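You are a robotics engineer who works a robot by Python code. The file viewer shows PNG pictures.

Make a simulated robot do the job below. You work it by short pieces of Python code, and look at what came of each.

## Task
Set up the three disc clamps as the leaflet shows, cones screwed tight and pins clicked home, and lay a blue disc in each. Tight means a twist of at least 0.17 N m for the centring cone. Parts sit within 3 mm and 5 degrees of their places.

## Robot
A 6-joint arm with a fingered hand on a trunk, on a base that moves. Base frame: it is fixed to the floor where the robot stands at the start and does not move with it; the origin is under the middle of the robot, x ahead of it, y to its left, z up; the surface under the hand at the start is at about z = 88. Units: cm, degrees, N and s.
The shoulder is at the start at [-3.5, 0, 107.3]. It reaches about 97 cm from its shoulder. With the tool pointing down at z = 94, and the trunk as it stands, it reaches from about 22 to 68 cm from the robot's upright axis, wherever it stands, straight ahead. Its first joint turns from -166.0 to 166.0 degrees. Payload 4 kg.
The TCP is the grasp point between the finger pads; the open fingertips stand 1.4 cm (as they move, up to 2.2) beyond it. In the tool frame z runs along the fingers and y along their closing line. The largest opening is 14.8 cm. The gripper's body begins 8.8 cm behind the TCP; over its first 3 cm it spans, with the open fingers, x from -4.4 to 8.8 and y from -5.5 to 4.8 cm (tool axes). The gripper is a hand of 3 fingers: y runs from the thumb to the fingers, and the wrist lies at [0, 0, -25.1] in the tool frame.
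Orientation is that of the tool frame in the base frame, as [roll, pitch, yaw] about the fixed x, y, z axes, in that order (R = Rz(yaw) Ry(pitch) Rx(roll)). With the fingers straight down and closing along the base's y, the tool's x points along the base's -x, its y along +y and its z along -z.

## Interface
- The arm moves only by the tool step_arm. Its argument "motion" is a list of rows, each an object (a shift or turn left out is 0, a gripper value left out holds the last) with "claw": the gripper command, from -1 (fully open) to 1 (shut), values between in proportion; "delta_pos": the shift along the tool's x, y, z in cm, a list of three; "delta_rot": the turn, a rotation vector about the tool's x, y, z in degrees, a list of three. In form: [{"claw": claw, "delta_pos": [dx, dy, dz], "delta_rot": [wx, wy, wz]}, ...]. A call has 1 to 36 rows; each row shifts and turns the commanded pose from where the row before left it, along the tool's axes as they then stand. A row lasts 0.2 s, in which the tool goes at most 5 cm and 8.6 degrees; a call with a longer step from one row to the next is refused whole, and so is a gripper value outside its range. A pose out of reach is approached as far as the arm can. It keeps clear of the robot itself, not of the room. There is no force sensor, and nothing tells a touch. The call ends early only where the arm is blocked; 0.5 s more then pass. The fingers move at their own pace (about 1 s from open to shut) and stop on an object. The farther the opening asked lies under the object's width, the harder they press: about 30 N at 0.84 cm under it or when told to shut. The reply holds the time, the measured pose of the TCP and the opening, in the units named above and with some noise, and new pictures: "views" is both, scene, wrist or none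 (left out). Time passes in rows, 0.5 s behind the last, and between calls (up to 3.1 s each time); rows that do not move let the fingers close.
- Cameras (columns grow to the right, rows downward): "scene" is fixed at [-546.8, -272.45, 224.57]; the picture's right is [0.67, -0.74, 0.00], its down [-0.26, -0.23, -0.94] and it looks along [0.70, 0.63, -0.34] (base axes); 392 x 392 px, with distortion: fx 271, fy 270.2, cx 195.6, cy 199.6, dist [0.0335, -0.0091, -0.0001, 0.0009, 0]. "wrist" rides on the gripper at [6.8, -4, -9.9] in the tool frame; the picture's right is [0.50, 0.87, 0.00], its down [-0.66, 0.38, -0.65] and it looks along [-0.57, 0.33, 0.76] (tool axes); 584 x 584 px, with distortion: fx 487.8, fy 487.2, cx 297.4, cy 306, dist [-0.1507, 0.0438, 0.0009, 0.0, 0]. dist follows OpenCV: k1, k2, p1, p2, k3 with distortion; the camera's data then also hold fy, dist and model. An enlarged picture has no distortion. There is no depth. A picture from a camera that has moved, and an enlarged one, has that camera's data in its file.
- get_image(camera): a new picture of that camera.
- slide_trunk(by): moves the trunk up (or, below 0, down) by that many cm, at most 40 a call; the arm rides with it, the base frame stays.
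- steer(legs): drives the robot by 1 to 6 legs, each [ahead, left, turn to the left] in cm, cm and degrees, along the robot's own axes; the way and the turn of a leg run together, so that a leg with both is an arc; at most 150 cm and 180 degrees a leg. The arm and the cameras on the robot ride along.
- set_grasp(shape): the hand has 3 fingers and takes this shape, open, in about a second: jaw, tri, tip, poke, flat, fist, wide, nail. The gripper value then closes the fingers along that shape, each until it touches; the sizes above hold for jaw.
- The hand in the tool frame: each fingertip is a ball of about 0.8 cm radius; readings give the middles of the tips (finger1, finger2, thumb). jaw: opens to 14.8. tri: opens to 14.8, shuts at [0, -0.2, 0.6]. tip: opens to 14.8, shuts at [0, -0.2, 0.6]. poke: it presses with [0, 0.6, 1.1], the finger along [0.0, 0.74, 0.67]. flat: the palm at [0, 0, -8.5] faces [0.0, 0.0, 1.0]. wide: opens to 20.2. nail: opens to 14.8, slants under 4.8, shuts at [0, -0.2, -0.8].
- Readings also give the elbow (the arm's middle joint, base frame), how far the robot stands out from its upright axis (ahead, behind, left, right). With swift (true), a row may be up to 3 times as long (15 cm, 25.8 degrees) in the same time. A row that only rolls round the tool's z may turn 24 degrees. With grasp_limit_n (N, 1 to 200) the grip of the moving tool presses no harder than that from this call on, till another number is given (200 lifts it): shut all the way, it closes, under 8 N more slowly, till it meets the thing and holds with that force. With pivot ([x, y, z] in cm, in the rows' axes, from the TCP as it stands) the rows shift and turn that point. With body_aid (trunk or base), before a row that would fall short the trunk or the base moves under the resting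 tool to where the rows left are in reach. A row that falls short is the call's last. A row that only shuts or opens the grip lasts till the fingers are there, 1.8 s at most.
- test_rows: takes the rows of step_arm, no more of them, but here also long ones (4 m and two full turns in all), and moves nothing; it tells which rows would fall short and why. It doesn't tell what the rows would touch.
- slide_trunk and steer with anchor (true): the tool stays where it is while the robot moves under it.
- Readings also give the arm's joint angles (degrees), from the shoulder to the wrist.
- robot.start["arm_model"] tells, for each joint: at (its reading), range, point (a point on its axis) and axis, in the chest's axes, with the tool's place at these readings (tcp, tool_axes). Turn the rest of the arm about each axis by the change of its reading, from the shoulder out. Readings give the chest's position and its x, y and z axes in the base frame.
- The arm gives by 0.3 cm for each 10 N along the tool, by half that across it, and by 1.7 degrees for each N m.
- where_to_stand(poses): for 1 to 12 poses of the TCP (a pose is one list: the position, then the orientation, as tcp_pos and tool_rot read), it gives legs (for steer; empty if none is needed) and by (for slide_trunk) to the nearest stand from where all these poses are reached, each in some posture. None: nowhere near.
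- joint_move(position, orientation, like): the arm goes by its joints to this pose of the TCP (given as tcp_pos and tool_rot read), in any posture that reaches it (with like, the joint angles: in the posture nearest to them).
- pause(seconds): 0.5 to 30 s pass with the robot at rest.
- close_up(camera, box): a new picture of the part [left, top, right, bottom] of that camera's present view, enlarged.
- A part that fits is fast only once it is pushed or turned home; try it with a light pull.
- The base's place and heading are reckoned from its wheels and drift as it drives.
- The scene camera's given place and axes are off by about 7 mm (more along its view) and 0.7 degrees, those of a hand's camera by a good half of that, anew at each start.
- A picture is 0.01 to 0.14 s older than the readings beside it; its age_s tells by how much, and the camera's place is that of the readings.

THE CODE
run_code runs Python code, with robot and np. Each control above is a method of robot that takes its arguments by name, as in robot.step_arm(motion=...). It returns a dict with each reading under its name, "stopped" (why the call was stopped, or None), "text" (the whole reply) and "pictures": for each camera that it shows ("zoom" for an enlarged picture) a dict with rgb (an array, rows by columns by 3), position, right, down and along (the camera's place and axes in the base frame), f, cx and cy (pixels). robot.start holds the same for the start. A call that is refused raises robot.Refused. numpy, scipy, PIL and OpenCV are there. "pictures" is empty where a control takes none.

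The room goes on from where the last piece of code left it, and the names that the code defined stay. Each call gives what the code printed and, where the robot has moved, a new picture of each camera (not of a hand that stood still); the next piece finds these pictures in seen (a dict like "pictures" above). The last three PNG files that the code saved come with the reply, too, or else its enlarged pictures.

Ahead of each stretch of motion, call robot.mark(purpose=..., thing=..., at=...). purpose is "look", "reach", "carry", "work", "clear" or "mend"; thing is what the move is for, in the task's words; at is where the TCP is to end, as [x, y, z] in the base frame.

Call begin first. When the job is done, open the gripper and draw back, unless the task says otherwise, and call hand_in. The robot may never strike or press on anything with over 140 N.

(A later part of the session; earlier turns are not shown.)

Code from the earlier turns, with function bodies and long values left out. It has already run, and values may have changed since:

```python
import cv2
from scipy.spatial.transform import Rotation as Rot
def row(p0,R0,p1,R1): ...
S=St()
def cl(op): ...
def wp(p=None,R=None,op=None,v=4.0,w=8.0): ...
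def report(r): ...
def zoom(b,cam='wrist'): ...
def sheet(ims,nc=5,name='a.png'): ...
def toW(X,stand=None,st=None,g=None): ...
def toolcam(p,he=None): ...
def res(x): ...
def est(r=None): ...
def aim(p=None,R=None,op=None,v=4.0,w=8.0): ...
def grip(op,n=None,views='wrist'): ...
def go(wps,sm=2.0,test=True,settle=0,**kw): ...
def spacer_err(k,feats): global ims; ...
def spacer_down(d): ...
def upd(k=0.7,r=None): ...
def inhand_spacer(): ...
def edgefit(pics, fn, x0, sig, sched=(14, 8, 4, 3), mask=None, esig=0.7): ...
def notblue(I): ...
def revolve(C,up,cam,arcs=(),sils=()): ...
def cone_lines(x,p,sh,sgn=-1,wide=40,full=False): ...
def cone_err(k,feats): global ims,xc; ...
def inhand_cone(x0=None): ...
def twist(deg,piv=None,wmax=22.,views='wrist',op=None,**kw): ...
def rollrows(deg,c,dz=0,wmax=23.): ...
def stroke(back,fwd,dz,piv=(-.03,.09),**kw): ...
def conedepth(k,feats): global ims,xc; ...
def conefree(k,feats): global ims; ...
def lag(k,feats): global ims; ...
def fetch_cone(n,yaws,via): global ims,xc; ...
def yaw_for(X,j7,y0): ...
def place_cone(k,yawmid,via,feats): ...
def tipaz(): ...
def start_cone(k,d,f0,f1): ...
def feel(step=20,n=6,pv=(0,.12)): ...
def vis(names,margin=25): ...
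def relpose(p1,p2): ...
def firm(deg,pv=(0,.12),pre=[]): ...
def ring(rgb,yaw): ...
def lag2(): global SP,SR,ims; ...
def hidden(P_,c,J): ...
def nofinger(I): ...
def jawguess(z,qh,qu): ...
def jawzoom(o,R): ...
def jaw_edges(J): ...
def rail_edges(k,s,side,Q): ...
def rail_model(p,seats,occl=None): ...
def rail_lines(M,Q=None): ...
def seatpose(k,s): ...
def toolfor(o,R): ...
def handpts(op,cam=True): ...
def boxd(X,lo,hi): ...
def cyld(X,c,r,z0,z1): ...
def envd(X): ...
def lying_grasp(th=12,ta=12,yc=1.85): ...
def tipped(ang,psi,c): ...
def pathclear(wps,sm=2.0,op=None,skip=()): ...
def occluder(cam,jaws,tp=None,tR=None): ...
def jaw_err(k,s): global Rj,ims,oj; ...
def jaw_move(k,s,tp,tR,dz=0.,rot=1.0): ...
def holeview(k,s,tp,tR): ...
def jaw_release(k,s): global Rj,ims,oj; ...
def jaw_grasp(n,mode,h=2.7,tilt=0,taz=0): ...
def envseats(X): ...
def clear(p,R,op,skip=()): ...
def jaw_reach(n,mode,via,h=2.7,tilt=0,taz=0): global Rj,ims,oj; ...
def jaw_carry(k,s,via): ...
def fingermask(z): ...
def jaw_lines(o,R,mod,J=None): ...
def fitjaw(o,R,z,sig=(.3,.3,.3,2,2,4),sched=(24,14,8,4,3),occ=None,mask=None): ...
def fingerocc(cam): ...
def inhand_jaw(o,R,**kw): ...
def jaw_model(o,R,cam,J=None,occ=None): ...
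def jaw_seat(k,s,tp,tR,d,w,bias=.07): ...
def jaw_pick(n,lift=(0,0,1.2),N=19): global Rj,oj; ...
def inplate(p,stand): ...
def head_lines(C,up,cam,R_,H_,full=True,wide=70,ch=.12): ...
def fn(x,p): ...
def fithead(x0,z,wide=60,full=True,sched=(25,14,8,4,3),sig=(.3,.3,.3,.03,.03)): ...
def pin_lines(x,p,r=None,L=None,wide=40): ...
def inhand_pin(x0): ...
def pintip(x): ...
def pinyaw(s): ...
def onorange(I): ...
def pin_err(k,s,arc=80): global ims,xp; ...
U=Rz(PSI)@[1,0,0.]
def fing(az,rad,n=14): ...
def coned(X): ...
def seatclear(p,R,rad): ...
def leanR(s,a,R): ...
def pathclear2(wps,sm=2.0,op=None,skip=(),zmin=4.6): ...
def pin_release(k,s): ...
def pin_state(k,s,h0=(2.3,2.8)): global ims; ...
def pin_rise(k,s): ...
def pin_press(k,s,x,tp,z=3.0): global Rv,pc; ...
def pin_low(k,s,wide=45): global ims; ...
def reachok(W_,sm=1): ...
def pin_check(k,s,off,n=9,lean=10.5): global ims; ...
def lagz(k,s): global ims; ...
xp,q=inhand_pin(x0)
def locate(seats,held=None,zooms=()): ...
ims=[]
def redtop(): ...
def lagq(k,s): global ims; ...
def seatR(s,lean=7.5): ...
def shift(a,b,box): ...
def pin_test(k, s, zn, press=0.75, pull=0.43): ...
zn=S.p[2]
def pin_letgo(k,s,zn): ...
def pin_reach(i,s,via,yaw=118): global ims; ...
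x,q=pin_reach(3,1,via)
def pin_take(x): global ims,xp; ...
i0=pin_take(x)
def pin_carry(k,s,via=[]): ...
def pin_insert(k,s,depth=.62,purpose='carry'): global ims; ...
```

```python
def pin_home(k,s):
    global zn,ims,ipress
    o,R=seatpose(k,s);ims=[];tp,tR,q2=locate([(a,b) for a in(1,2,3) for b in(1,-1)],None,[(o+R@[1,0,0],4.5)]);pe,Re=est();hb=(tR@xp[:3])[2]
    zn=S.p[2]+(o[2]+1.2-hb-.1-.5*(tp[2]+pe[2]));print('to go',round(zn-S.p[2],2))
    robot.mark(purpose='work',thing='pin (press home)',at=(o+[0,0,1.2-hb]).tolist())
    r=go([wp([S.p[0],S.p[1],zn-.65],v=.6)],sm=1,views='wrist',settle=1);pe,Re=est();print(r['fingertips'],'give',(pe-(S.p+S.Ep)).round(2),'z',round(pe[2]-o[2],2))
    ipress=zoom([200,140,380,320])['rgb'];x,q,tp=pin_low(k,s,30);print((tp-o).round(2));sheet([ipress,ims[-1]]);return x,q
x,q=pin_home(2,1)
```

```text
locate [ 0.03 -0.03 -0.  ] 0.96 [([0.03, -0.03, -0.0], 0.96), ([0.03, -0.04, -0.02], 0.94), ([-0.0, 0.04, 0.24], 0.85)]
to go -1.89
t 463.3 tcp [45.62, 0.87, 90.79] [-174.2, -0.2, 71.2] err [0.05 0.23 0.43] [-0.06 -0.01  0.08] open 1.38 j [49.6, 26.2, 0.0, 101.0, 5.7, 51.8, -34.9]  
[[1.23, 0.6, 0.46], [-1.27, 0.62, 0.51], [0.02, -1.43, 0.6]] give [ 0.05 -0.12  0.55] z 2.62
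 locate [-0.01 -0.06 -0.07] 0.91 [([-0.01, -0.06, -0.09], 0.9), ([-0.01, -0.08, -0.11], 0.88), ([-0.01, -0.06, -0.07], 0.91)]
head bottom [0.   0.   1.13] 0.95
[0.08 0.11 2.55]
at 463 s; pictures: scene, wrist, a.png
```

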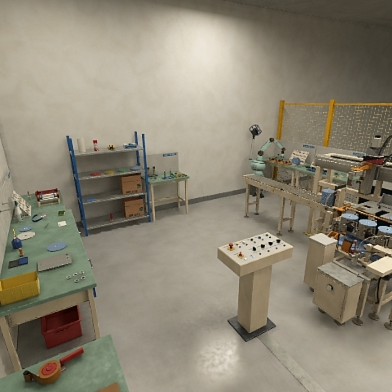

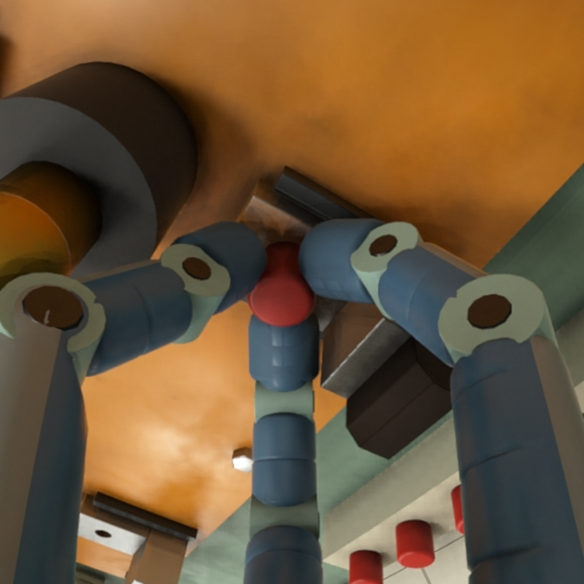

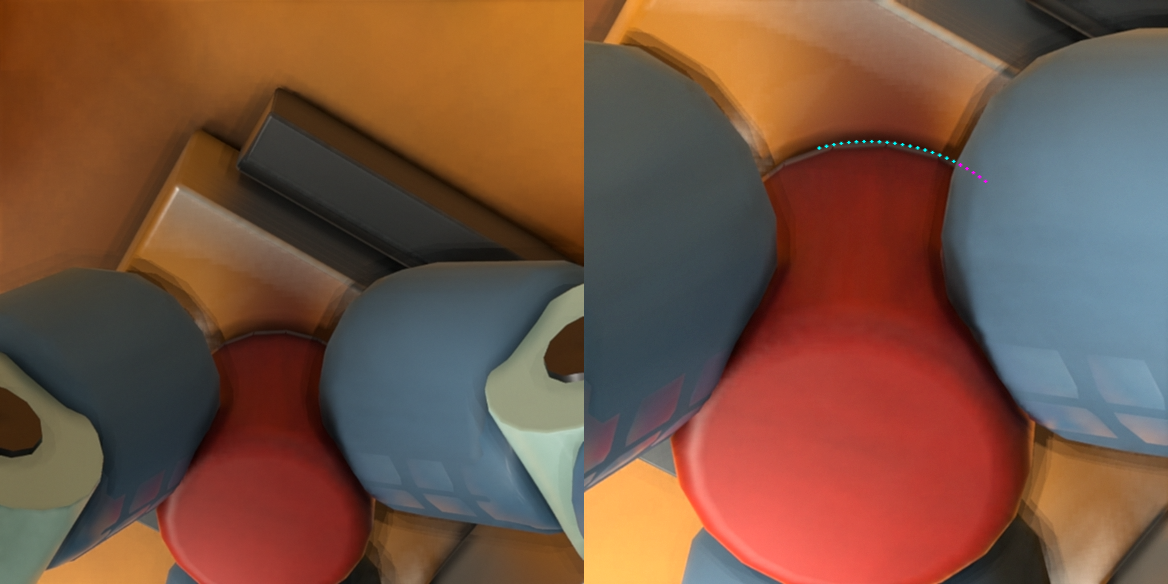

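```python
def pin_pull(k,s,pull=.43):
    o,R=seatpose(k,s);robot.mark(purpose='work',thing='pin (check with a light pull)',at=(S.p+S.Ep+[0,0,.1]).tolist())
    r=go([wp([S.p[0],S.p[1],zn+pull],v=.55)],sm=1,views='wrist',settle=1);pe,Re=est();g=(pe-S.p-S.Ep)[2];im=zoom([200,140,380,320])['rgb']
    z=ipress.astype(float);c=z[:,270:290].mean(1);m=(c[:,0]>2.6*c[:,1])&(c[:,0]>40);m[:240]=False;t=int(np.argmax(np.convolve(m,np.ones(25),'valid')>=25))
    a,b=shift(ipress,im,(150,t-190,330,t-90)),shift(ipress,im,(245,t-22,315,t+22));print('give',round(g,2),'z',round(pe[2]-o[2],2),'row',t,'jaw',a,'head',b);sheet([ipress,im]);return g,b[0]-a[0]
print(pin_pull(2,1))
```

```text
t 464.3 tcp [45.56, 0.64, 91.08] [-173.9, -0.2, 71.2] err [-0.01 -0.   -0.36] [0.03 0.27 0.09] open 1.25 j [49.6, 25.8, 0.0, 101.1, 5.7, 52.3, -35.0]  
give -0.26 z 2.9 row 335 jaw (array([10, -8]), 0.98) head (array([ 9, -8]), 0.89)
(np.float64(-0.25790998631842027), array([-1,  0]))
at 464 s; pictures: scene, wrist, a.png
```

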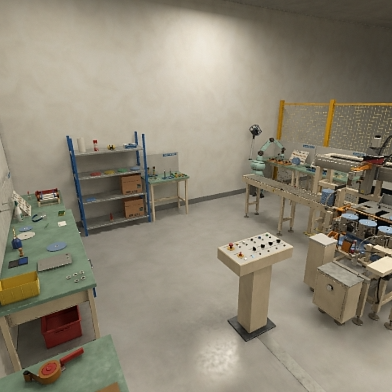

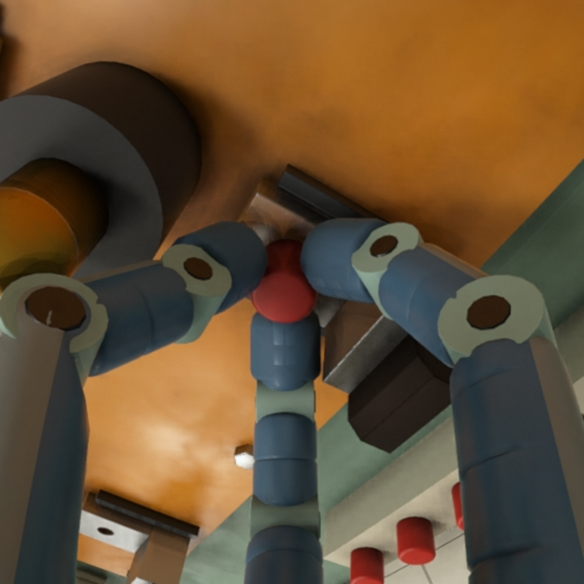

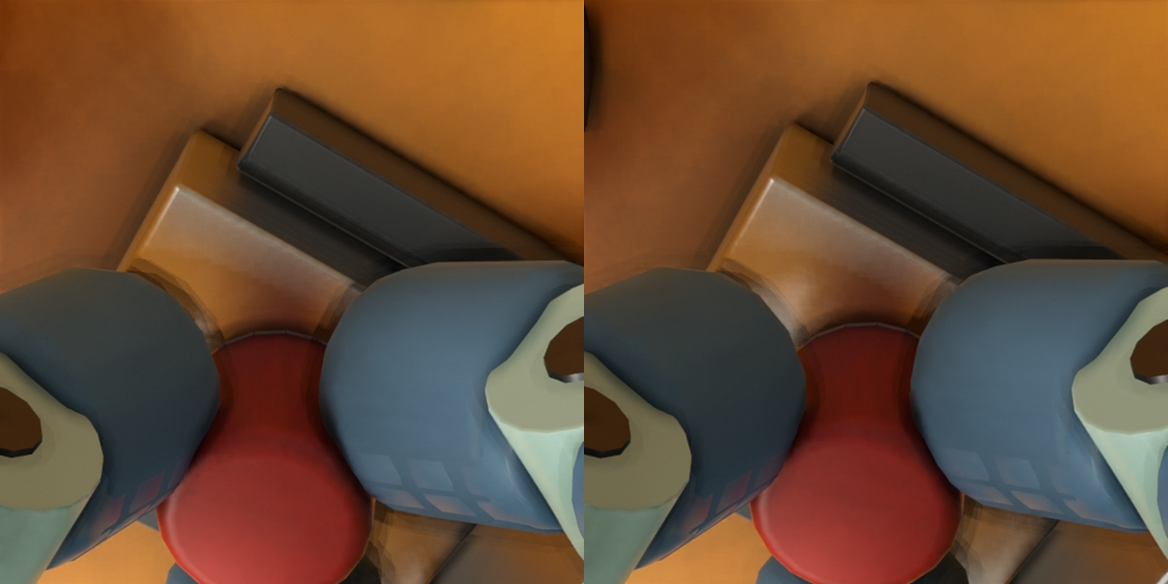

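```python
print(pin_pull(2,1,.54))
```

```text
t 464.9 tcp [45.6, 0.79, 91.16] [-174.0, -0.2, 71.2] err [ 0.03  0.15 -0.39] [0.   0.18 0.08] open 1.25 j [49.6, 25.6, 0.0, 101.1, 5.7, 52.3, -34.9]  
give -0.25 z 3.01 row 335 jaw (array([ 6, -9]), 0.97) head (array([ 2, -8]), 0.76)
(np.float64(-0.2541979978102054), array([-4,  1]))
at 465 s; pictures: scene, wrist, a.png
```

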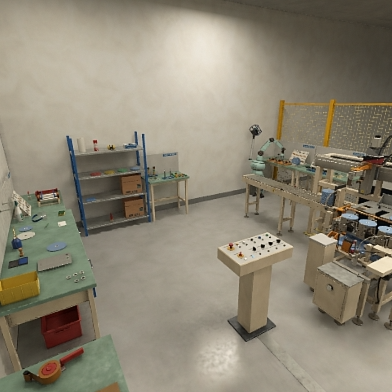

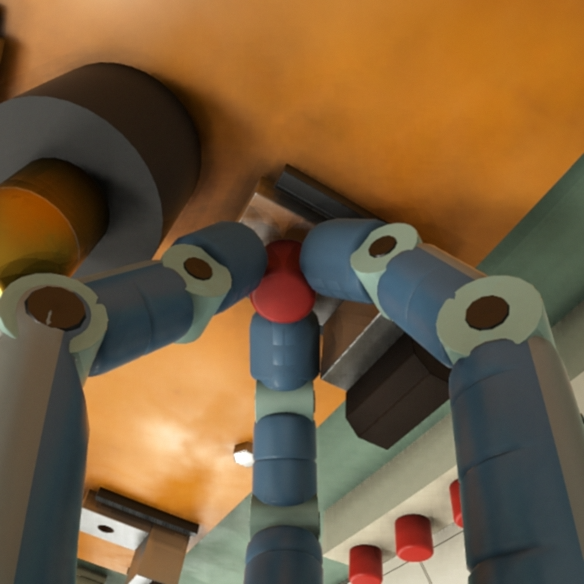

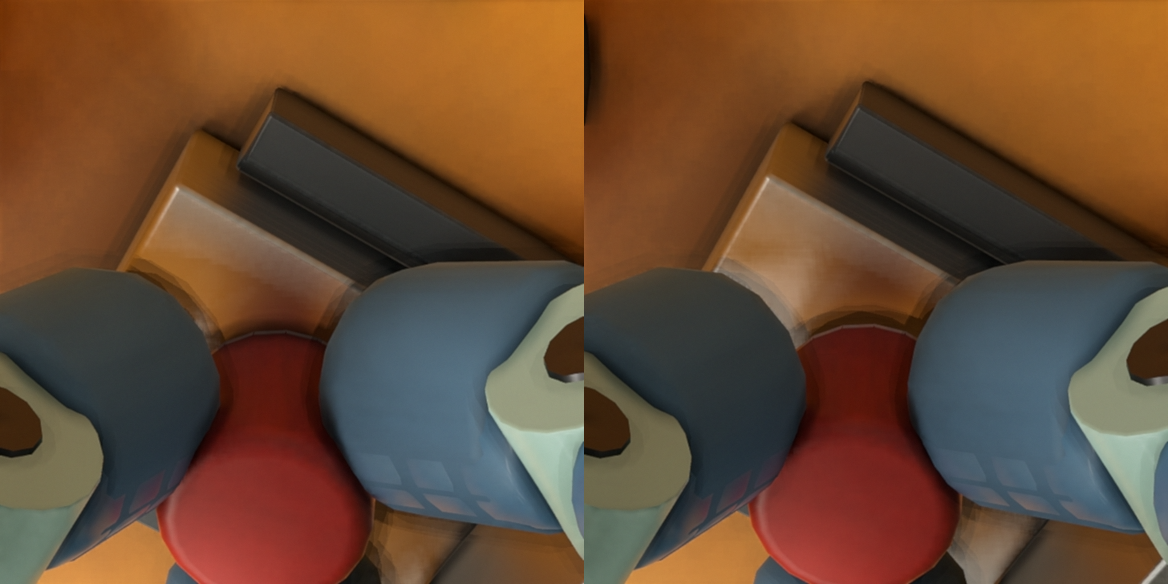

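```python
o,R=seatpose(2,1);robot.mark(purpose='mend',thing='pin (grip higher, press home)',at=(o+[0,0,2.95]).tolist())
p1=np.array([S.p[0],S.p[1],zn+.22]);rw=row(S.p,S.R,p1,S.R);rw['claw']=1.0;c=cl(1.9)
r=robot.step_arm(motion=[rw,dict(claw=c)],views='none');S.p=p1;S.claw=c;report(r)
r=go([wp(S.p+[0,0,.17]+.02*U,leanR(1,2.2,S.R),v=.4)],sm=1,views='wrist',settle=1);x,q,tp=pin_low(2,1,30);print((tp-o).round(2))
r=grip(None,10);pe,Re=est();print('give',(pe-(S.p+S.Ep)).round(2),'z',round(pe[2]-o[2],2));sheet([ims[-1],zoom([200,140,380,320])['rgb']])
```

```text
t 465.8 tcp [45.59, 0.9, 91.18] [-174.0, -0.2, 71.2] err [ 0.02  0.26 -0.05] [0.   0.18 0.08] open 1.68 j [49.6, 25.6, 0.0, 101.2, 5.7, 52.4, -34.9]  
t 466.5 tcp [45.52, 0.93, 91.26] [-172.0, -0.2, 71.2] err [-0.06  0.29 -0.14] [-0.06 -0.02  0.09] open 1.8 j [49.1, 26.6, 0.0, 99.3, 4.2, 55.0, -33.5]  
 locate [-0.06 -0.02 -0.11] 0.93 [([-0.06, -0.02, -0.11], 0.93), ([-0.06, -0.07, -0.15], 0.89), ([-0.04, 0.09, 0.16], 0.78)]
head bottom [-0.01  0.    1.32] 0.95
[0.01 0.21 3.03]
t 467.4 tcp [45.53, 0.94, 91.21] [-172.0, -0.2, 71.2] err [-0.05  0.3  -0.19] [-0.06 -0.02  0.09] open 1.28 j [49.1, 26.6, 0.0, 99.4, 4.2, 54.9, -33.5]  
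 tips [[1.11, 0.68, 0.52], [-1.43, 0.85, 0.63], [0.03, -1.4, 0.63]]
give [ 0.   -0.04 -0.02] z 3.09
at 467 s; pictures: scene, wrist, a.png
```

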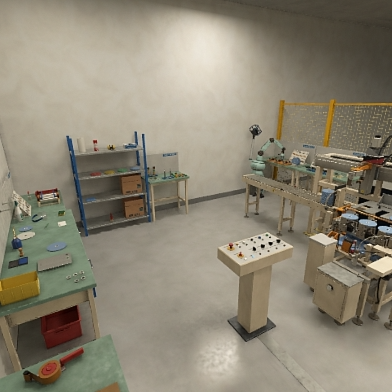

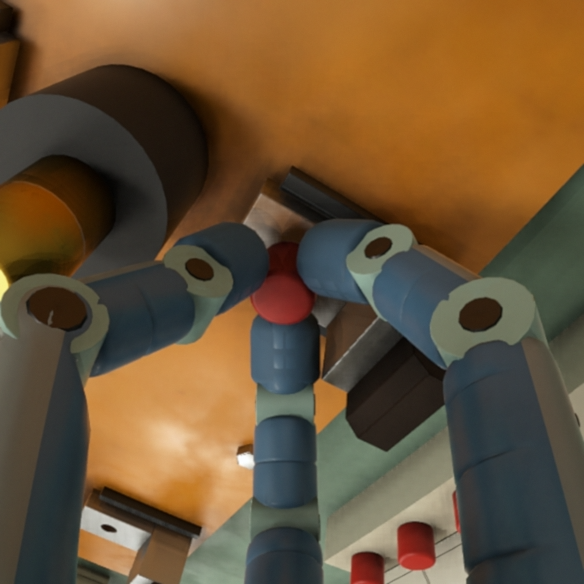

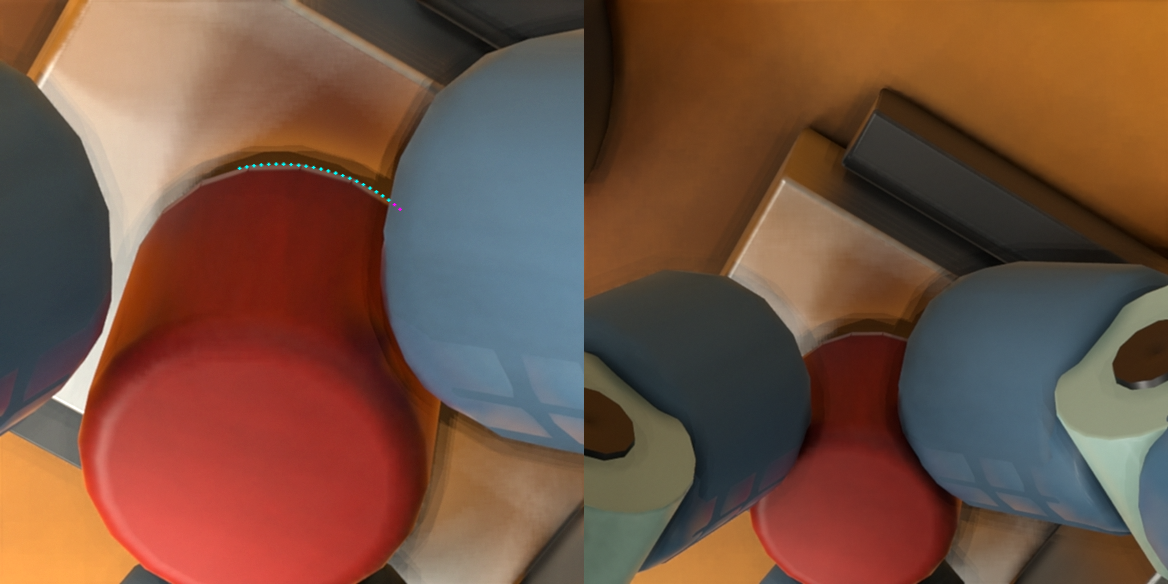

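```python
def pin_push(k,s,press=1.05):
    global ipress
    o,R=seatpose(k,s);robot.mark(purpose='work',thing='pin (press home)',at=(o+[0,0,2.85]).tolist())
    r=go([wp([S.p[0],S.p[1],zn-press],v=.5)],sm=1,views='wrist',settle=2);pe,Re=est();print(r['fingertips'],'give',(pe-(S.p+S.Ep)).round(2),'z',round(pe[2]-o[2],2))
    ipress=zoom([200,140,380,320])['rgb'];x,q,tp=pin_low(k,s,30);print((tp-o).round(2));return x,q
zn=S.p[2]-.17
x,q=pin_push(2,1);i0=ims[-1]
print(pin_pull(2,1,.42))
```

```text
t 468.7 tcp [45.6, 0.79, 90.78] [-172.1, -0.1, 71.2] err [0.02 0.15 0.6 ] [-0.19 -0.08  0.09] open 1.49 j [49.0, 27.1, 0.0, 99.4, 4.2, 54.2, -33.3]  
[[1.15, 0.64, 0.49], [-1.37, 0.68, 0.47], [0.03, -1.41, 0.55]] give [ 0.03 -0.06  0.7 ] z 2.59
 locate [-0.03 -0.03 -0.07] 0.91 [([-0.03, -0.03, -0.07], 0.91), ([-0.03, -0.04, -0.09], 0.86), ([-0.03, -0.02, -0.05], 0.88)]
head bottom [-0.01  0.    1.17] 1.0
[0.06 0.19 2.52]
t 469.8 tcp [45.54, 0.74, 91.29] [-171.9, -0.4, 71.2] err [-0.04  0.1  -0.36] [0.16 0.01 0.09] open 1.36 j [49.1, 26.6, 0.0, 99.4, 4.3, 54.9, -33.5]  
give -0.3 z 3.06 row 349 jaw (array([ 13, -17]), 0.95) head (array([ 16, -12]), 0.69)
(np.float64(-0.29998716165141187), array([3, 5]))
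at 470 s; pictures: scene, wrist, a.png
```

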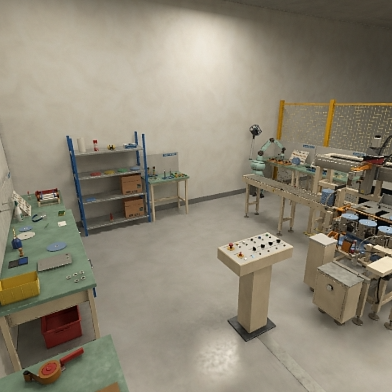

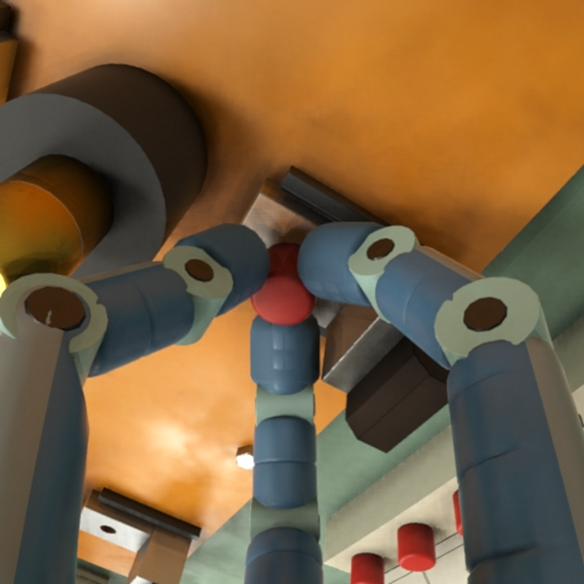

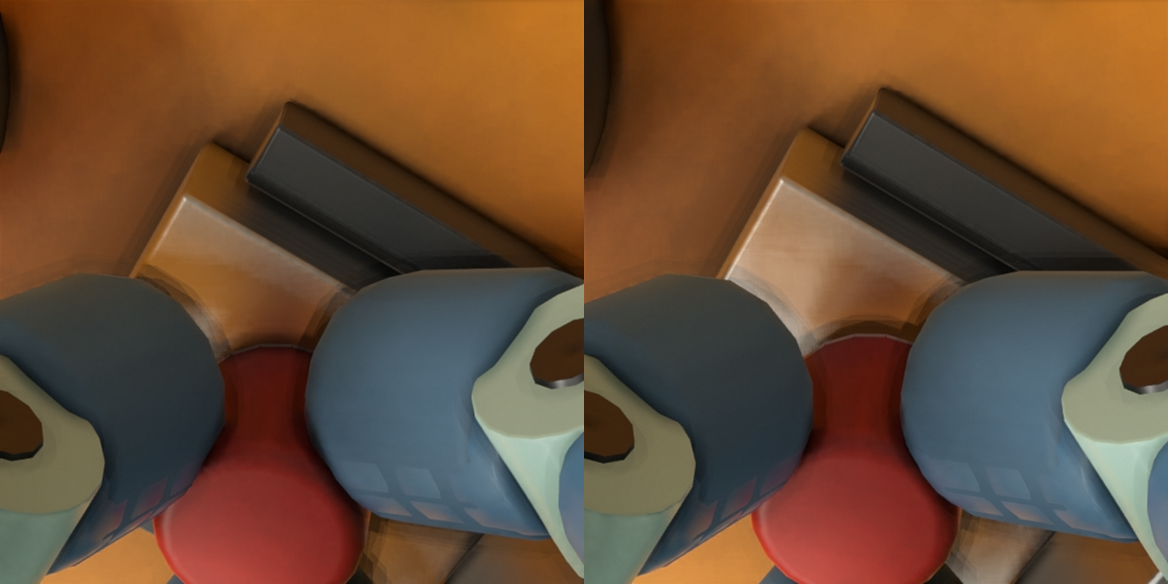

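```python
robot.mark(purpose='mend',thing='pin (lift it clear)',at=(S.p+S.Ep+[0,0,3]).tolist())
r=go([wp(S.p+[0,0,1.1]+[0,-.1,0],v=.5),wp(S.p+[0,-.1,3.1],v=1.)],sm=1,views='wrist',settle=1);pe,Re=est();print(r['fingertips'])
n_=Re.T@[0,0,1.];x0=np.r_[-.15,.15,1.68,-n_[:2]/n_[2]];ims=[];xp,q=inhand_pin(x0);print(xp,q)
d,tp,tR,Hw=pin_err(2,1);sheet(ims)
```

```text
t 471.4 tcp [45.76, 0.68, 94.66] [-171.9, -0.2, 71.2] err [ 0.18  0.14 -0.09] [-0.03  0.08  0.09] open 1.37 j [49.7, 23.9, 0.0, 97.4, 4.0, 59.5, -33.6]  
[[1.1, 0.6, 0.61], [-1.32, 0.75, 0.52], [-0.03, -1.28, 0.48]]
[-0.29386085  0.25994725  1.6396597  -0.00481804 -0.10239413] 0.8656716417910447
 locate [-0.08  0.02 -0.12] 0.94 [([-0.09, 0.02, -0.1], 0.92), ([-0.08, 0.02, -0.12], 0.94), ([-0.09, 0.03, -0.08], 0.92)]
 pin [-0.315  0.272  1.669 -0.008 -0.1  ] 0.87 hole-seat [-0.   -0.01  1.2 ] 0.94 d [ 0.046  0.229 -1.151] axis [ 0.035 -0.026  1.004]
at 471 s; pictures: scene, wrist, a.png
```

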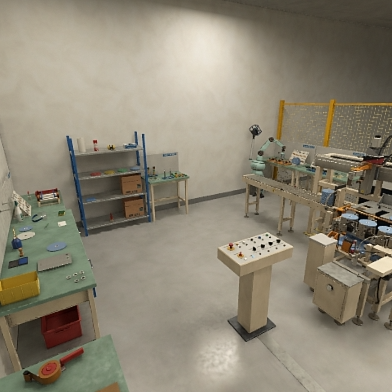

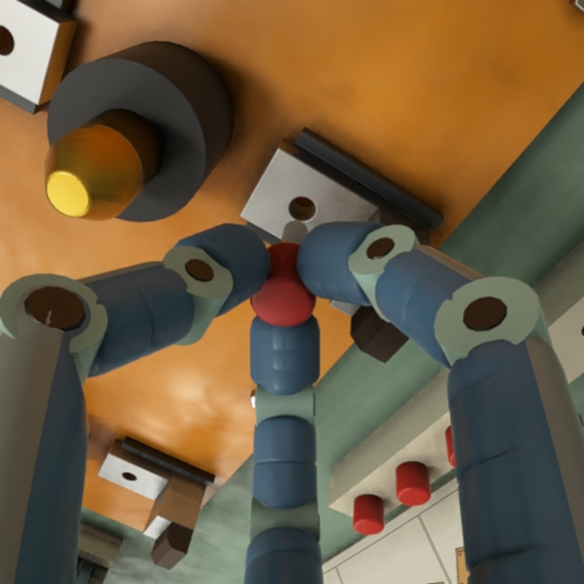

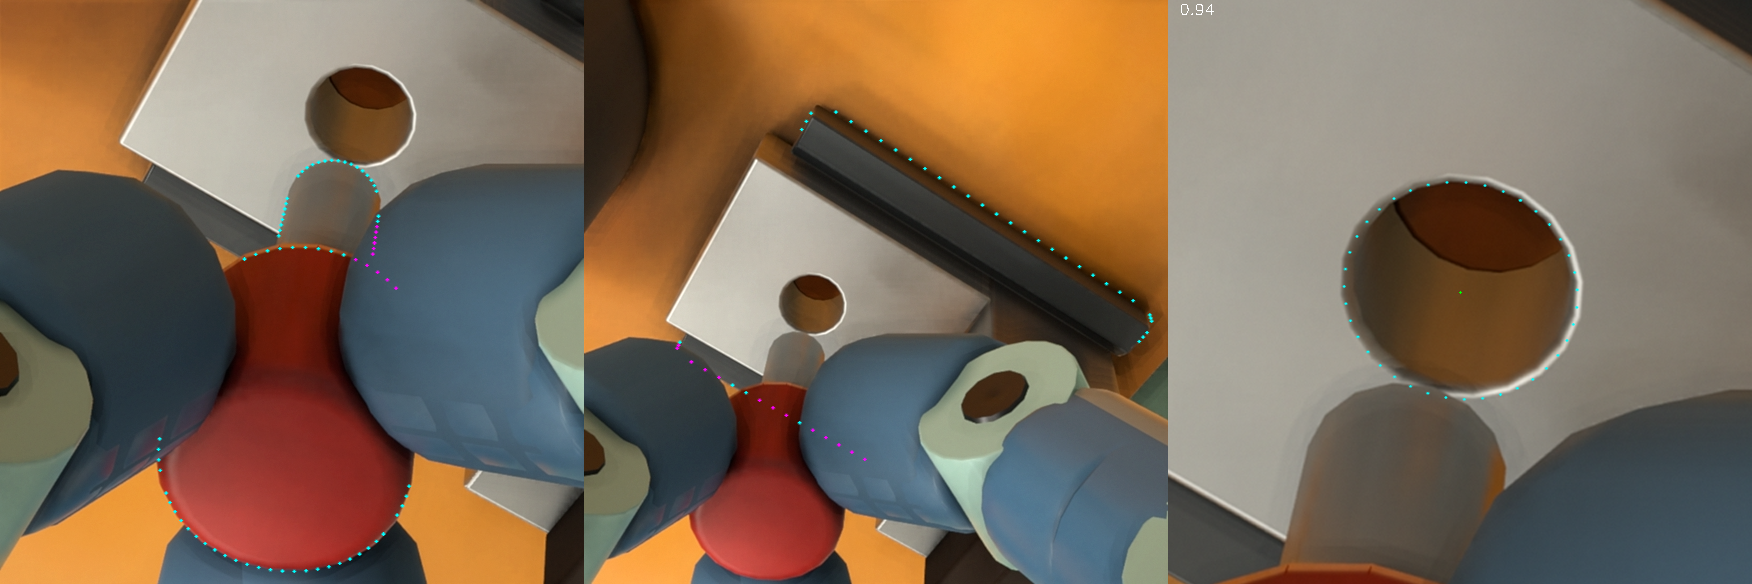

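```python
print(pin_insert(2,1,purpose='mend'));sheet(ims)
```

```text
locate [-0.09  0.03 -0.08] 0.92 [([-0.09, 0.02, -0.1], 0.91), ([-0.08, 0.02, -0.13], 0.92), ([-0.09, 0.03, -0.08], 0.92)]
 pin [-0.318  0.273  1.673 -0.008 -0.1  ] 0.87 hole-seat [-0.01 -0.02  1.2 ] 0.94 d [ 0.047  0.213 -1.189] axis [ 0.035 -0.028  1.004]
t 472.2 tcp [45.41, 0.86, 93.67] [-173.4, 0.5, 71.1] err [-0.1   0.05 -0.16] [ 0.19  0.57 -0.01] open 1.37 j [49.5, 23.3, 0.0, 100.2, 4.3, 55.6, -33.6]  
 locate [-0.02  0.01 -0.02] 0.93 [([-0.02, 0.01, -0.02], 0.93), ([-0.02, 0.0, -0.04], 0.93), ([-0.02, 0.01, -0.01], 0.93)]
 pin [-0.298  0.261  1.649 -0.007 -0.1  ] 0.82 hole-seat [-0.01 -0.02  1.2 ] 1.0 d [ 0.067  0.026 -0.281] axis [ 0.015 -0.005  1.005]
t 473.1 tcp [45.63, 0.95, 92.87] [-173.4, 0.5, 71.1] err [ 0.07  0.12 -0.06] [ 0.19  0.57 -0.01] open 1.38 j [49.2, 24.1, 0.0, 100.6, 4.3, 54.5, -33.4]  
in hand [-0.313  0.254  1.612  0.033 -0.11 ] 0.75 moved [-0.02 -0.01 -0.04  0.04 -0.01]
True
at 473 s; pictures: scene, wrist, a.png
```

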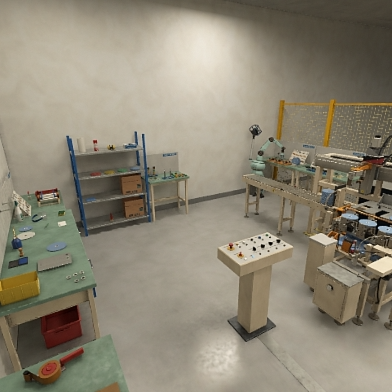

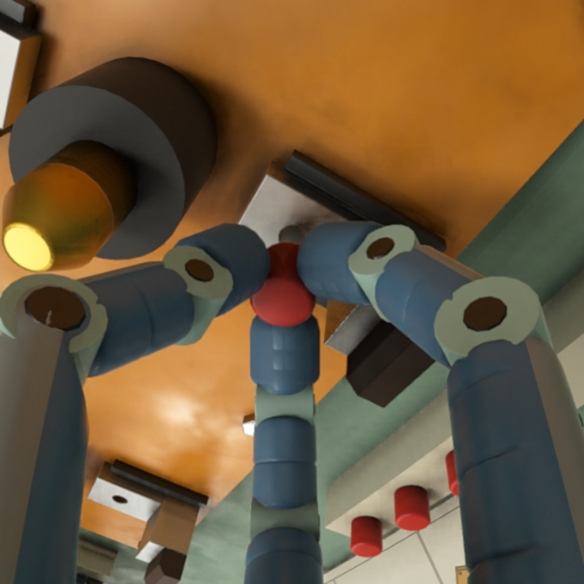

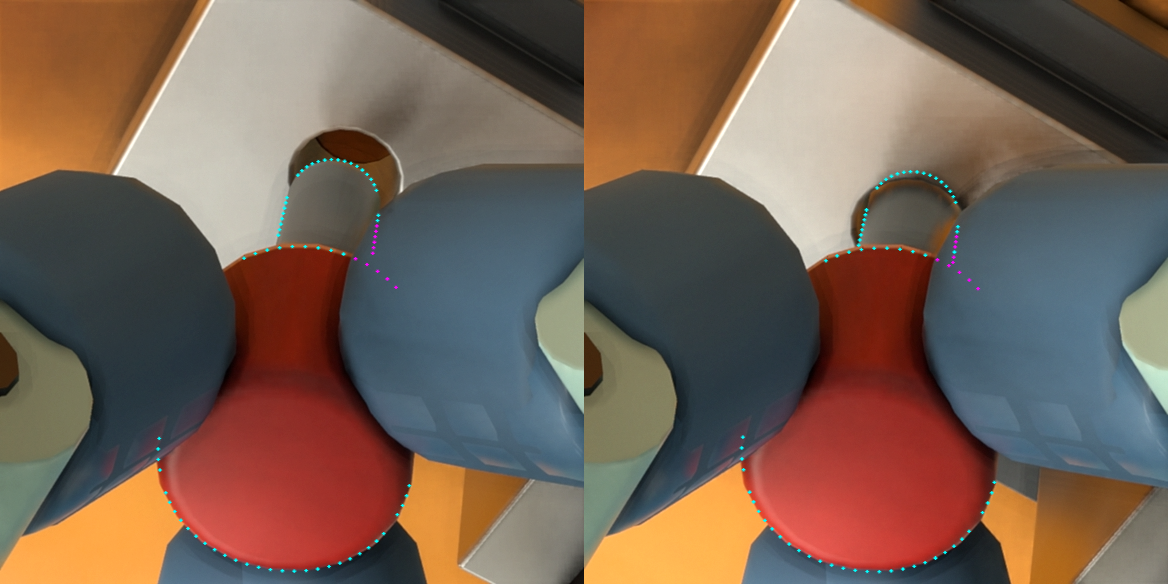

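```python
def pin_home(k,s,press=.8):
    global zn,ims,ipress
    o,R=seatpose(k,s);ims=[];tp,tR,q2=locate([(a,b) for a in(1,2,3) for b in(1,-1)],None,[(o+R@[1,0,0],4.5)]);pe,Re=est();hb=(tR@xp[:3])[2]
    zn=S.p[2]+(o[2]+1.2-hb-.1-.5*(tp[2]+pe[2]));print('to go',round(zn-S.p[2],2))
    robot.mark(purpose='work',thing='pin (press home)',at=(o+[0,0,1.2-hb]).tolist())
    r=go([wp([S.p[0],S.p[1],zn+.7],v=.6),wp([S.p[0],S.p[1],zn-press],v=.25)],sm=1,views='wrist',settle=2);pe,Re=est();print(r['fingertips'],'give',(pe-(S.p+S.Ep)).round(2),'z',round(pe[2]-o[2],2))
    ipress=zoom([200,140,380,320])['rgb'];x,q,tp=pin_low(k,s,30);print((tp-o).round(2));sheet([ipress,ims[-1]]);return x,q
def band(im):
    # brightness profile just above the head's lower edge: a dark, wide band means a gap
    z=im.astype(float);c=z[:,272:288].mean(1);m=(c[:,0]>2.6*c[:,1])&(c[:,0]>40);m[:240]=False;t=int(np.argmax(np.convolve(m,np.ones(25),'valid')>=25));return t,c[t-24:t:3,0].round().astype(int).tolist()
def pin_pull(k,s,pulls=(.3,.42,.54),stop=-.4):
    o,R=seatpose(k,s);robot.mark(purpose='work',thing='pin (check with a light pull)',at=(S.p+S.Ep+[0,0,.1]).tolist());pics=[ipress];t=band(ipress)[0];print(band(ipress))
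    for pull in pulls:
        r=go([wp([S.p[0],S.p[1],zn+pull],v=.5)],sm=1,views='wrist',settle=1);pe,Re=est();g=(pe-S.p-S.Ep)[2];im=zoom([200,140,380,320])['rgb'];pics.append(im)
        a,b=shift(ipress,im,(150,t-190,330,t-90)),shift(ipress,im,(245,t-4,315,t+14));print('pull',pull,'give',round(g,2),'z',round(pe[2]-o[2],2),'jaw',a,'head',b,band(im))
        if g<stop or b[0][1]-a[0][1]>=3: break
    sheet([cv2.resize(p[t-200:t+60,150:410],(584,584),interpolation=cv2.INTER_CUBIC) for p in pics],2 if len(pics)>3 else 5);return g
x,q=pin_home(2,1)
g=pin_pull(2,1)
```

```text
locate [-0.04  0.06 -0.  ] 0.94 [([-0.04, 0.06, 0.01], 0.9), ([-0.04, 0.06, -0.0], 0.94), ([-0.04, 0.06, 0.02], 0.88)]
to go -1.88
t 475.4 tcp [45.58, 0.9, 90.85] [-173.9, 0.5, 71.0] err [0.02 0.07 0.6 ] [ 0.03  0.1  -0.1 ] open 1.48 j [49.1, 25.8, 0.0, 101.6, 4.6, 51.4, -33.6]  
[[1.13, 0.61, 0.48], [-1.32, 0.75, 0.52], [-0.03, -1.28, 0.48]] give [ 0.   -0.21  0.68] z 2.64
 locate [-0.04  0.01 -0.09] 0.87 [([-0.02, 0.02, -0.08], 0.87), ([-0.04, 0.01, -0.09], 0.87), ([-0.02, 0.07, 0.15], 0.64)]
head bottom [-0.01  0.    1.13] 0.94
[0.   0.29 2.55]
(354, [91, 85, 79, 64, 52, 42, 38, 40])
t 476.7 tcp [45.6, 0.9, 90.96] [-173.6, 0.3, 71.1] err [ 0.04  0.07 -0.39] [ 0.32  0.32 -0.  ] open 1.45 j [49.1, 25.7, 0.0, 101.4, 4.8, 52.0, -33.7]  
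pull 0.3 give -0.29 z 2.77 jaw (array([  1, -11]), 0.98) head (array([  2, -11]), 0.94) (341, [99, 94, 89, 76, 60, 49, 41, 52])
t 477.4 tcp [45.58, 0.88, 91.0] [-173.6, 0.4, 71.2] err [ 0.02  0.05 -0.47] [0.22 0.35 0.1 ] open 1.44 j [49.2, 25.6, 0.0, 101.4, 4.8, 52.0, -33.8]  
pull 0.42 give -0.35 z 2.83 jaw (array([  2, -15]), 0.97) head (array([  4, -13]), 0.91) (339, [95, 90, 84, 70, 56, 46, 40, 51])
t 478.2 tcp [45.52, 0.9, 91.23] [-173.7, 0.5, 71.2] err [-0.04  0.07 -0.36] [0.1  0.29 0.1 ] open 1.4 j [49.3, 25.3, 0.0, 101.5, 4.8, 52.2, -33.9]  
pull 0.54 give -0.25 z 3.06 jaw (array([ 12, -22]), 0.93) head (array([  9, -13]), 0.82) (340, [123, 111, 96, 65, 60, 61, 62, 99])
at 478 s; pictures: scene, wrist, a.png
```

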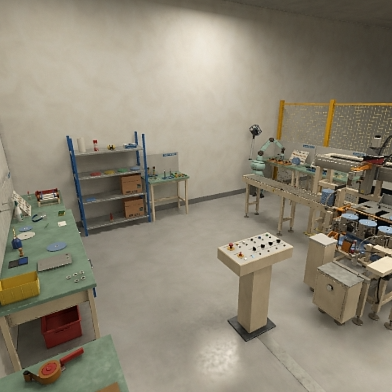

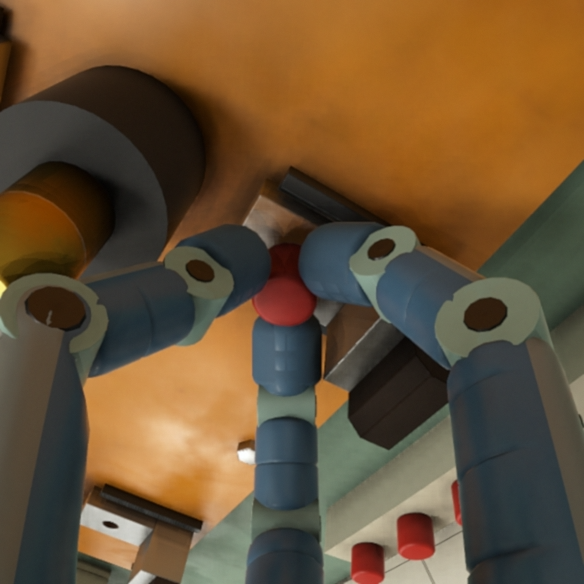

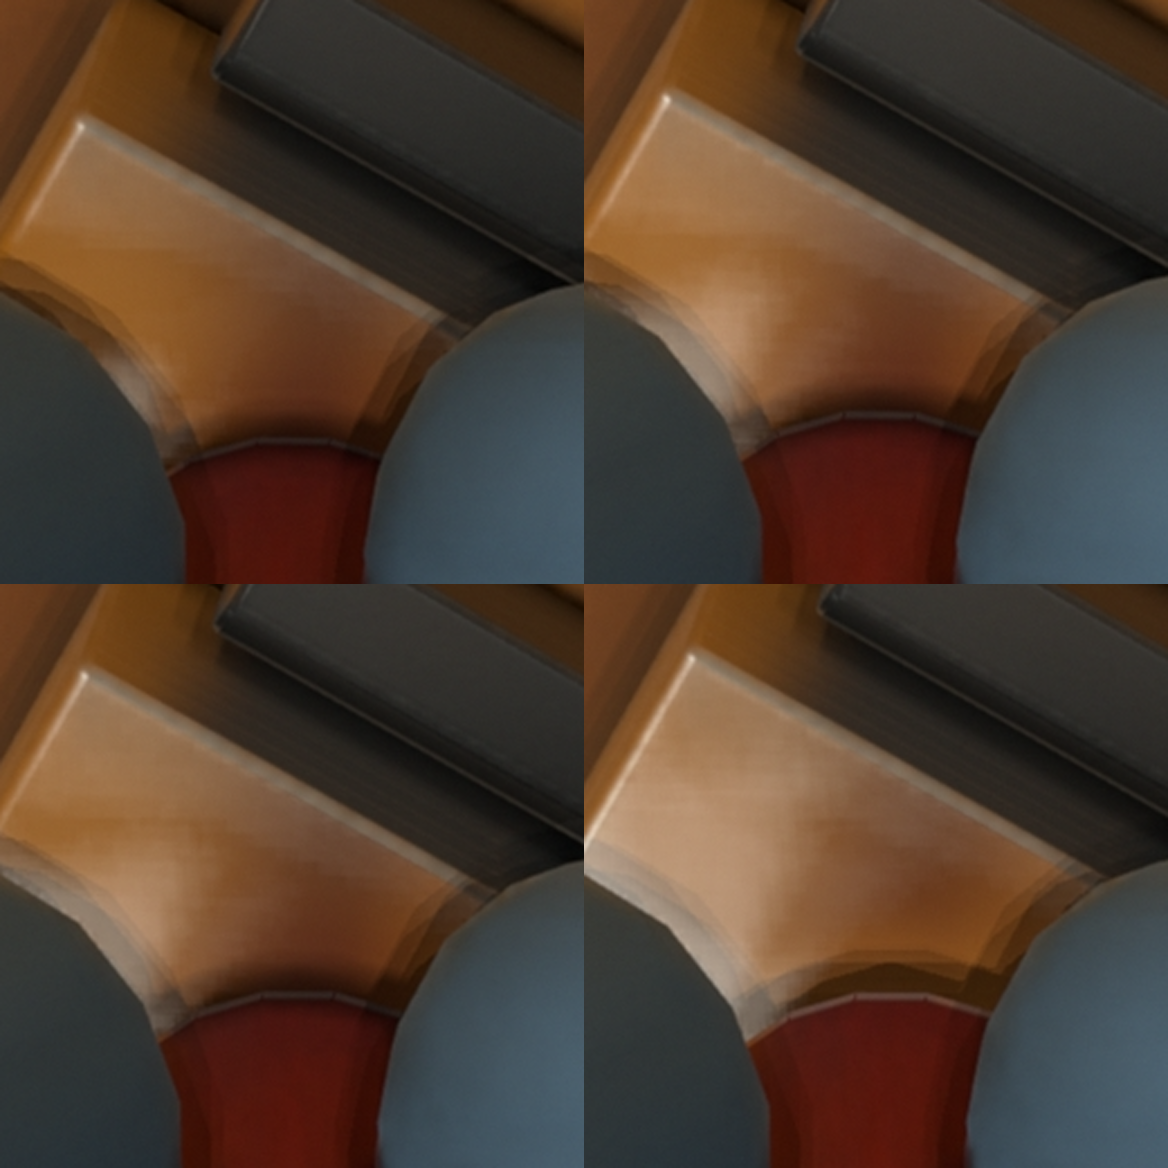

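```python
robot.mark(purpose='mend',thing='pin (lift it clear, press it home again)',at=(S.p+S.Ep+[0,0,2.6]).tolist())
r=go([wp(S.p+[0,0,1.1],v=.6),wp(S.p+[0,0,2.65],v=1.)],sm=1,views='wrist',settle=1)
ok=pin_insert(2,1,purpose='mend');print(ok);sheet(ims)
```

```text
t 479.5 tcp [45.41, 0.95, 94.0] [-173.7, 0.5, 71.2] err [-0.15  0.12 -0.24] [0.1  0.29 0.1 ] open 1.34 j [49.6, 22.9, 0.0, 100.1, 4.6, 55.9, -33.8]  
 locate [-0.01 -0.02 -0.08] 0.91 [([-0.01, -0.02, -0.07], 0.91), ([-0.01, -0.02, -0.08], 0.91), ([-0.03, -0.0, -0.02], 0.89)]
 pin [-0.352  0.298  1.686  0.026 -0.095] 0.82 hole-seat [-0.02 -0.01  1.2 ] 0.94 d [ 0.029  0.13  -0.605] axis [0.025 0.024 1.004]
t 480.3 tcp [45.45, 0.85, 93.81] [-174.6, -1.0, 71.1] err [-0.05 -0.01 -0.11] [ 0.07  0.16 -0.  ] open 1.34 j [50.5, 23.1, 0.0, 100.5, 6.6, 55.6, -36.1]  
 locate [ 0.02  0.05 -0.05] 0.94 [([0.02, 0.05, -0.04], 0.93), ([0.02, 0.05, -0.05], 0.94), ([0.03, 0.05, -0.01], 0.93)]
 pin [-0.352  0.299  1.686  0.025 -0.093] 0.78 hole-seat [-0.02 -0.01  1.2 ] 1.0 d [ 0.022  0.031 -0.329] axis [0.005 0.005 1.005]
t 481.4 tcp [45.47, 1.05, 92.91] [-174.5, -1.0, 71.1] err [-0.05  0.16 -0.06] [ 0.11  0.25 -0.  ] open 1.42 j [50.3, 23.9, 0.0, 100.9, 6.7, 54.4, -36.0]  
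in hand [-0.341  0.279  1.61   0.069 -0.102] 0.8 moved [ 0.01 -0.02 -0.08  0.04 -0.01]
True
at 481 s; pictures: scene, wrist, a.png
```

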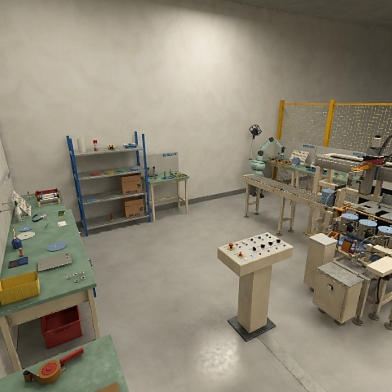

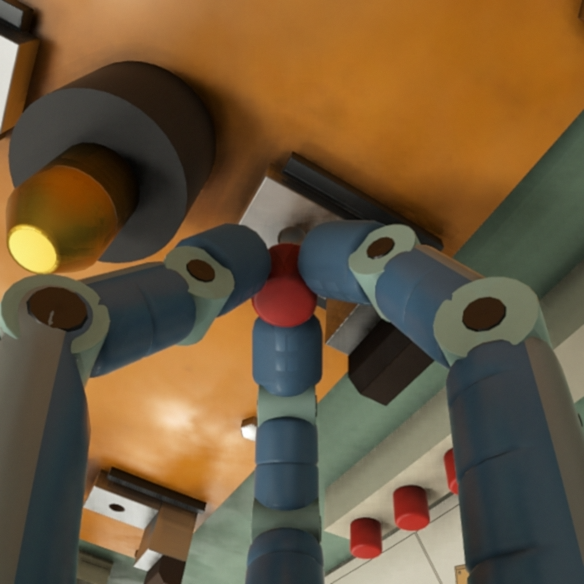

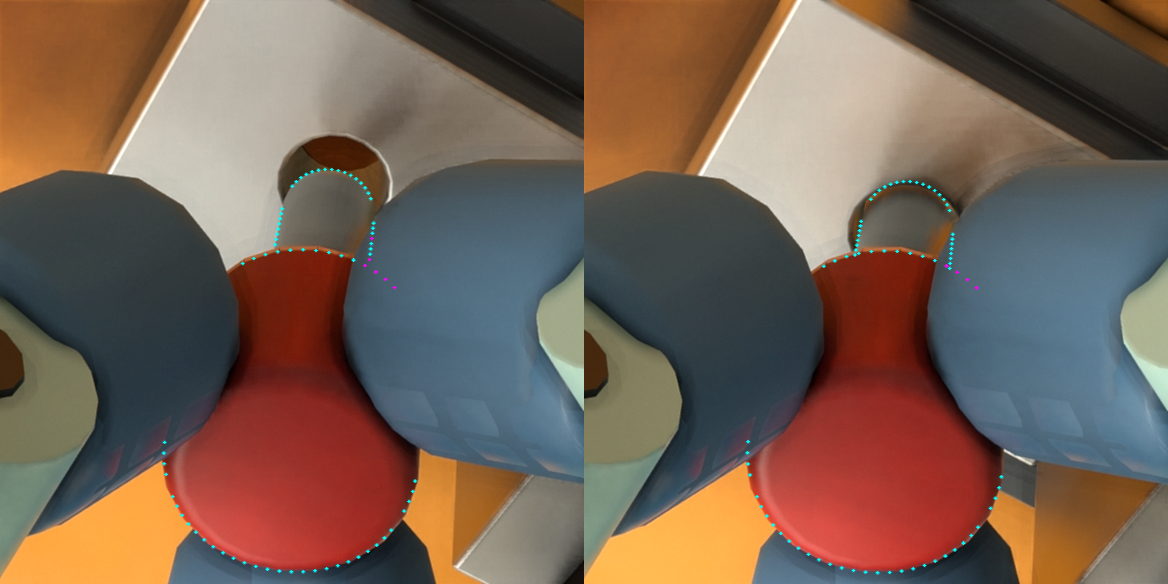

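```python
def pin_pull(k,s,up=.47):
    global zn
    o,R=seatpose(k,s);pe,Re=est();g0=(pe-S.p-S.Ep)[2];zp=S.p[2]+g0;zn=zp+.13
    robot.mark(purpose='work',thing='pin (check with a light pull)',at=(pe+[0,0,.2]).tolist());t=band(ipress)[0];print(band(ipress))
    r=go([wp([S.p[0],S.p[1],zp+up],v=.4)],sm=1.5,views='wrist',settle=1);pe,Re=est();g=(pe-S.p-S.Ep)[2];im=zoom([200,140,380,320])['rgb']
    a,b=shift(ipress,im,(150,t-190,330,t-90)),shift(ipress,im,(245,t-4,315,t+14));print('give',round(g,2),'z',round(pe[2]-o[2],2),'jaw',a,'head',b,band(im))
    sheet([cv2.resize(p[t-200:t+60,150:410],(584,584),interpolation=cv2.INTER_CUBIC) for p in (ipress,im)]);return g
x,q=pin_home(2,1)
g=pin_pull(2,1)
```

```text
locate [-0.01 -0.   -0.02] 0.88 [([-0.01, 0.01, -0.01], 0.87), ([-0.01, -0.0, -0.02], 0.88), ([-0.01, 0.01, -0.0], 0.86)]
to go -1.93
t 484.0 tcp [45.59, 0.88, 90.78] [-174.4, -0.6, 71.0] err [ 0.07 -0.01  0.54] [-0.24  0.47 -0.1 ] open 1.43 j [49.7, 26.0, 0.0, 101.3, 6.5, 51.8, -35.5]  
[[1.06, 0.7, 0.45], [-1.46, 0.69, 0.49], [-0.03, -1.28, 0.48]] give [ 0.08 -0.26  0.66] z 2.61
 locate [-0.04  0.03 -0.07] 0.88 [([0.0, 0.03, -0.04], 0.79), ([-0.04, 0.03, -0.07], 0.88), ([0.0, 0.04, -0.02], 0.81)]
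head bottom [-0.02 -0.    1.1 ] 0.94
[0.03 0.31 2.54]
(356, [90, 83, 76, 61, 50, 41, 42, 39])
t 485.3 tcp [45.49, 0.97, 90.91] [-174.6, -0.9, 71.2] err [-0.03  0.08 -0.46] [-0.02  0.19  0.1 ] open 1.27 j [49.9, 25.5, 0.0, 101.8, 6.8, 51.8, -36.0]  
give -0.32 z 2.76 jaw (array([ 7, -3]), 0.98) head (array([ 7, -4]), 0.96) (351, [93, 87, 82, 66, 53, 44, 39, 46])
at 485 s; pictures: scene, wrist, a.png
```

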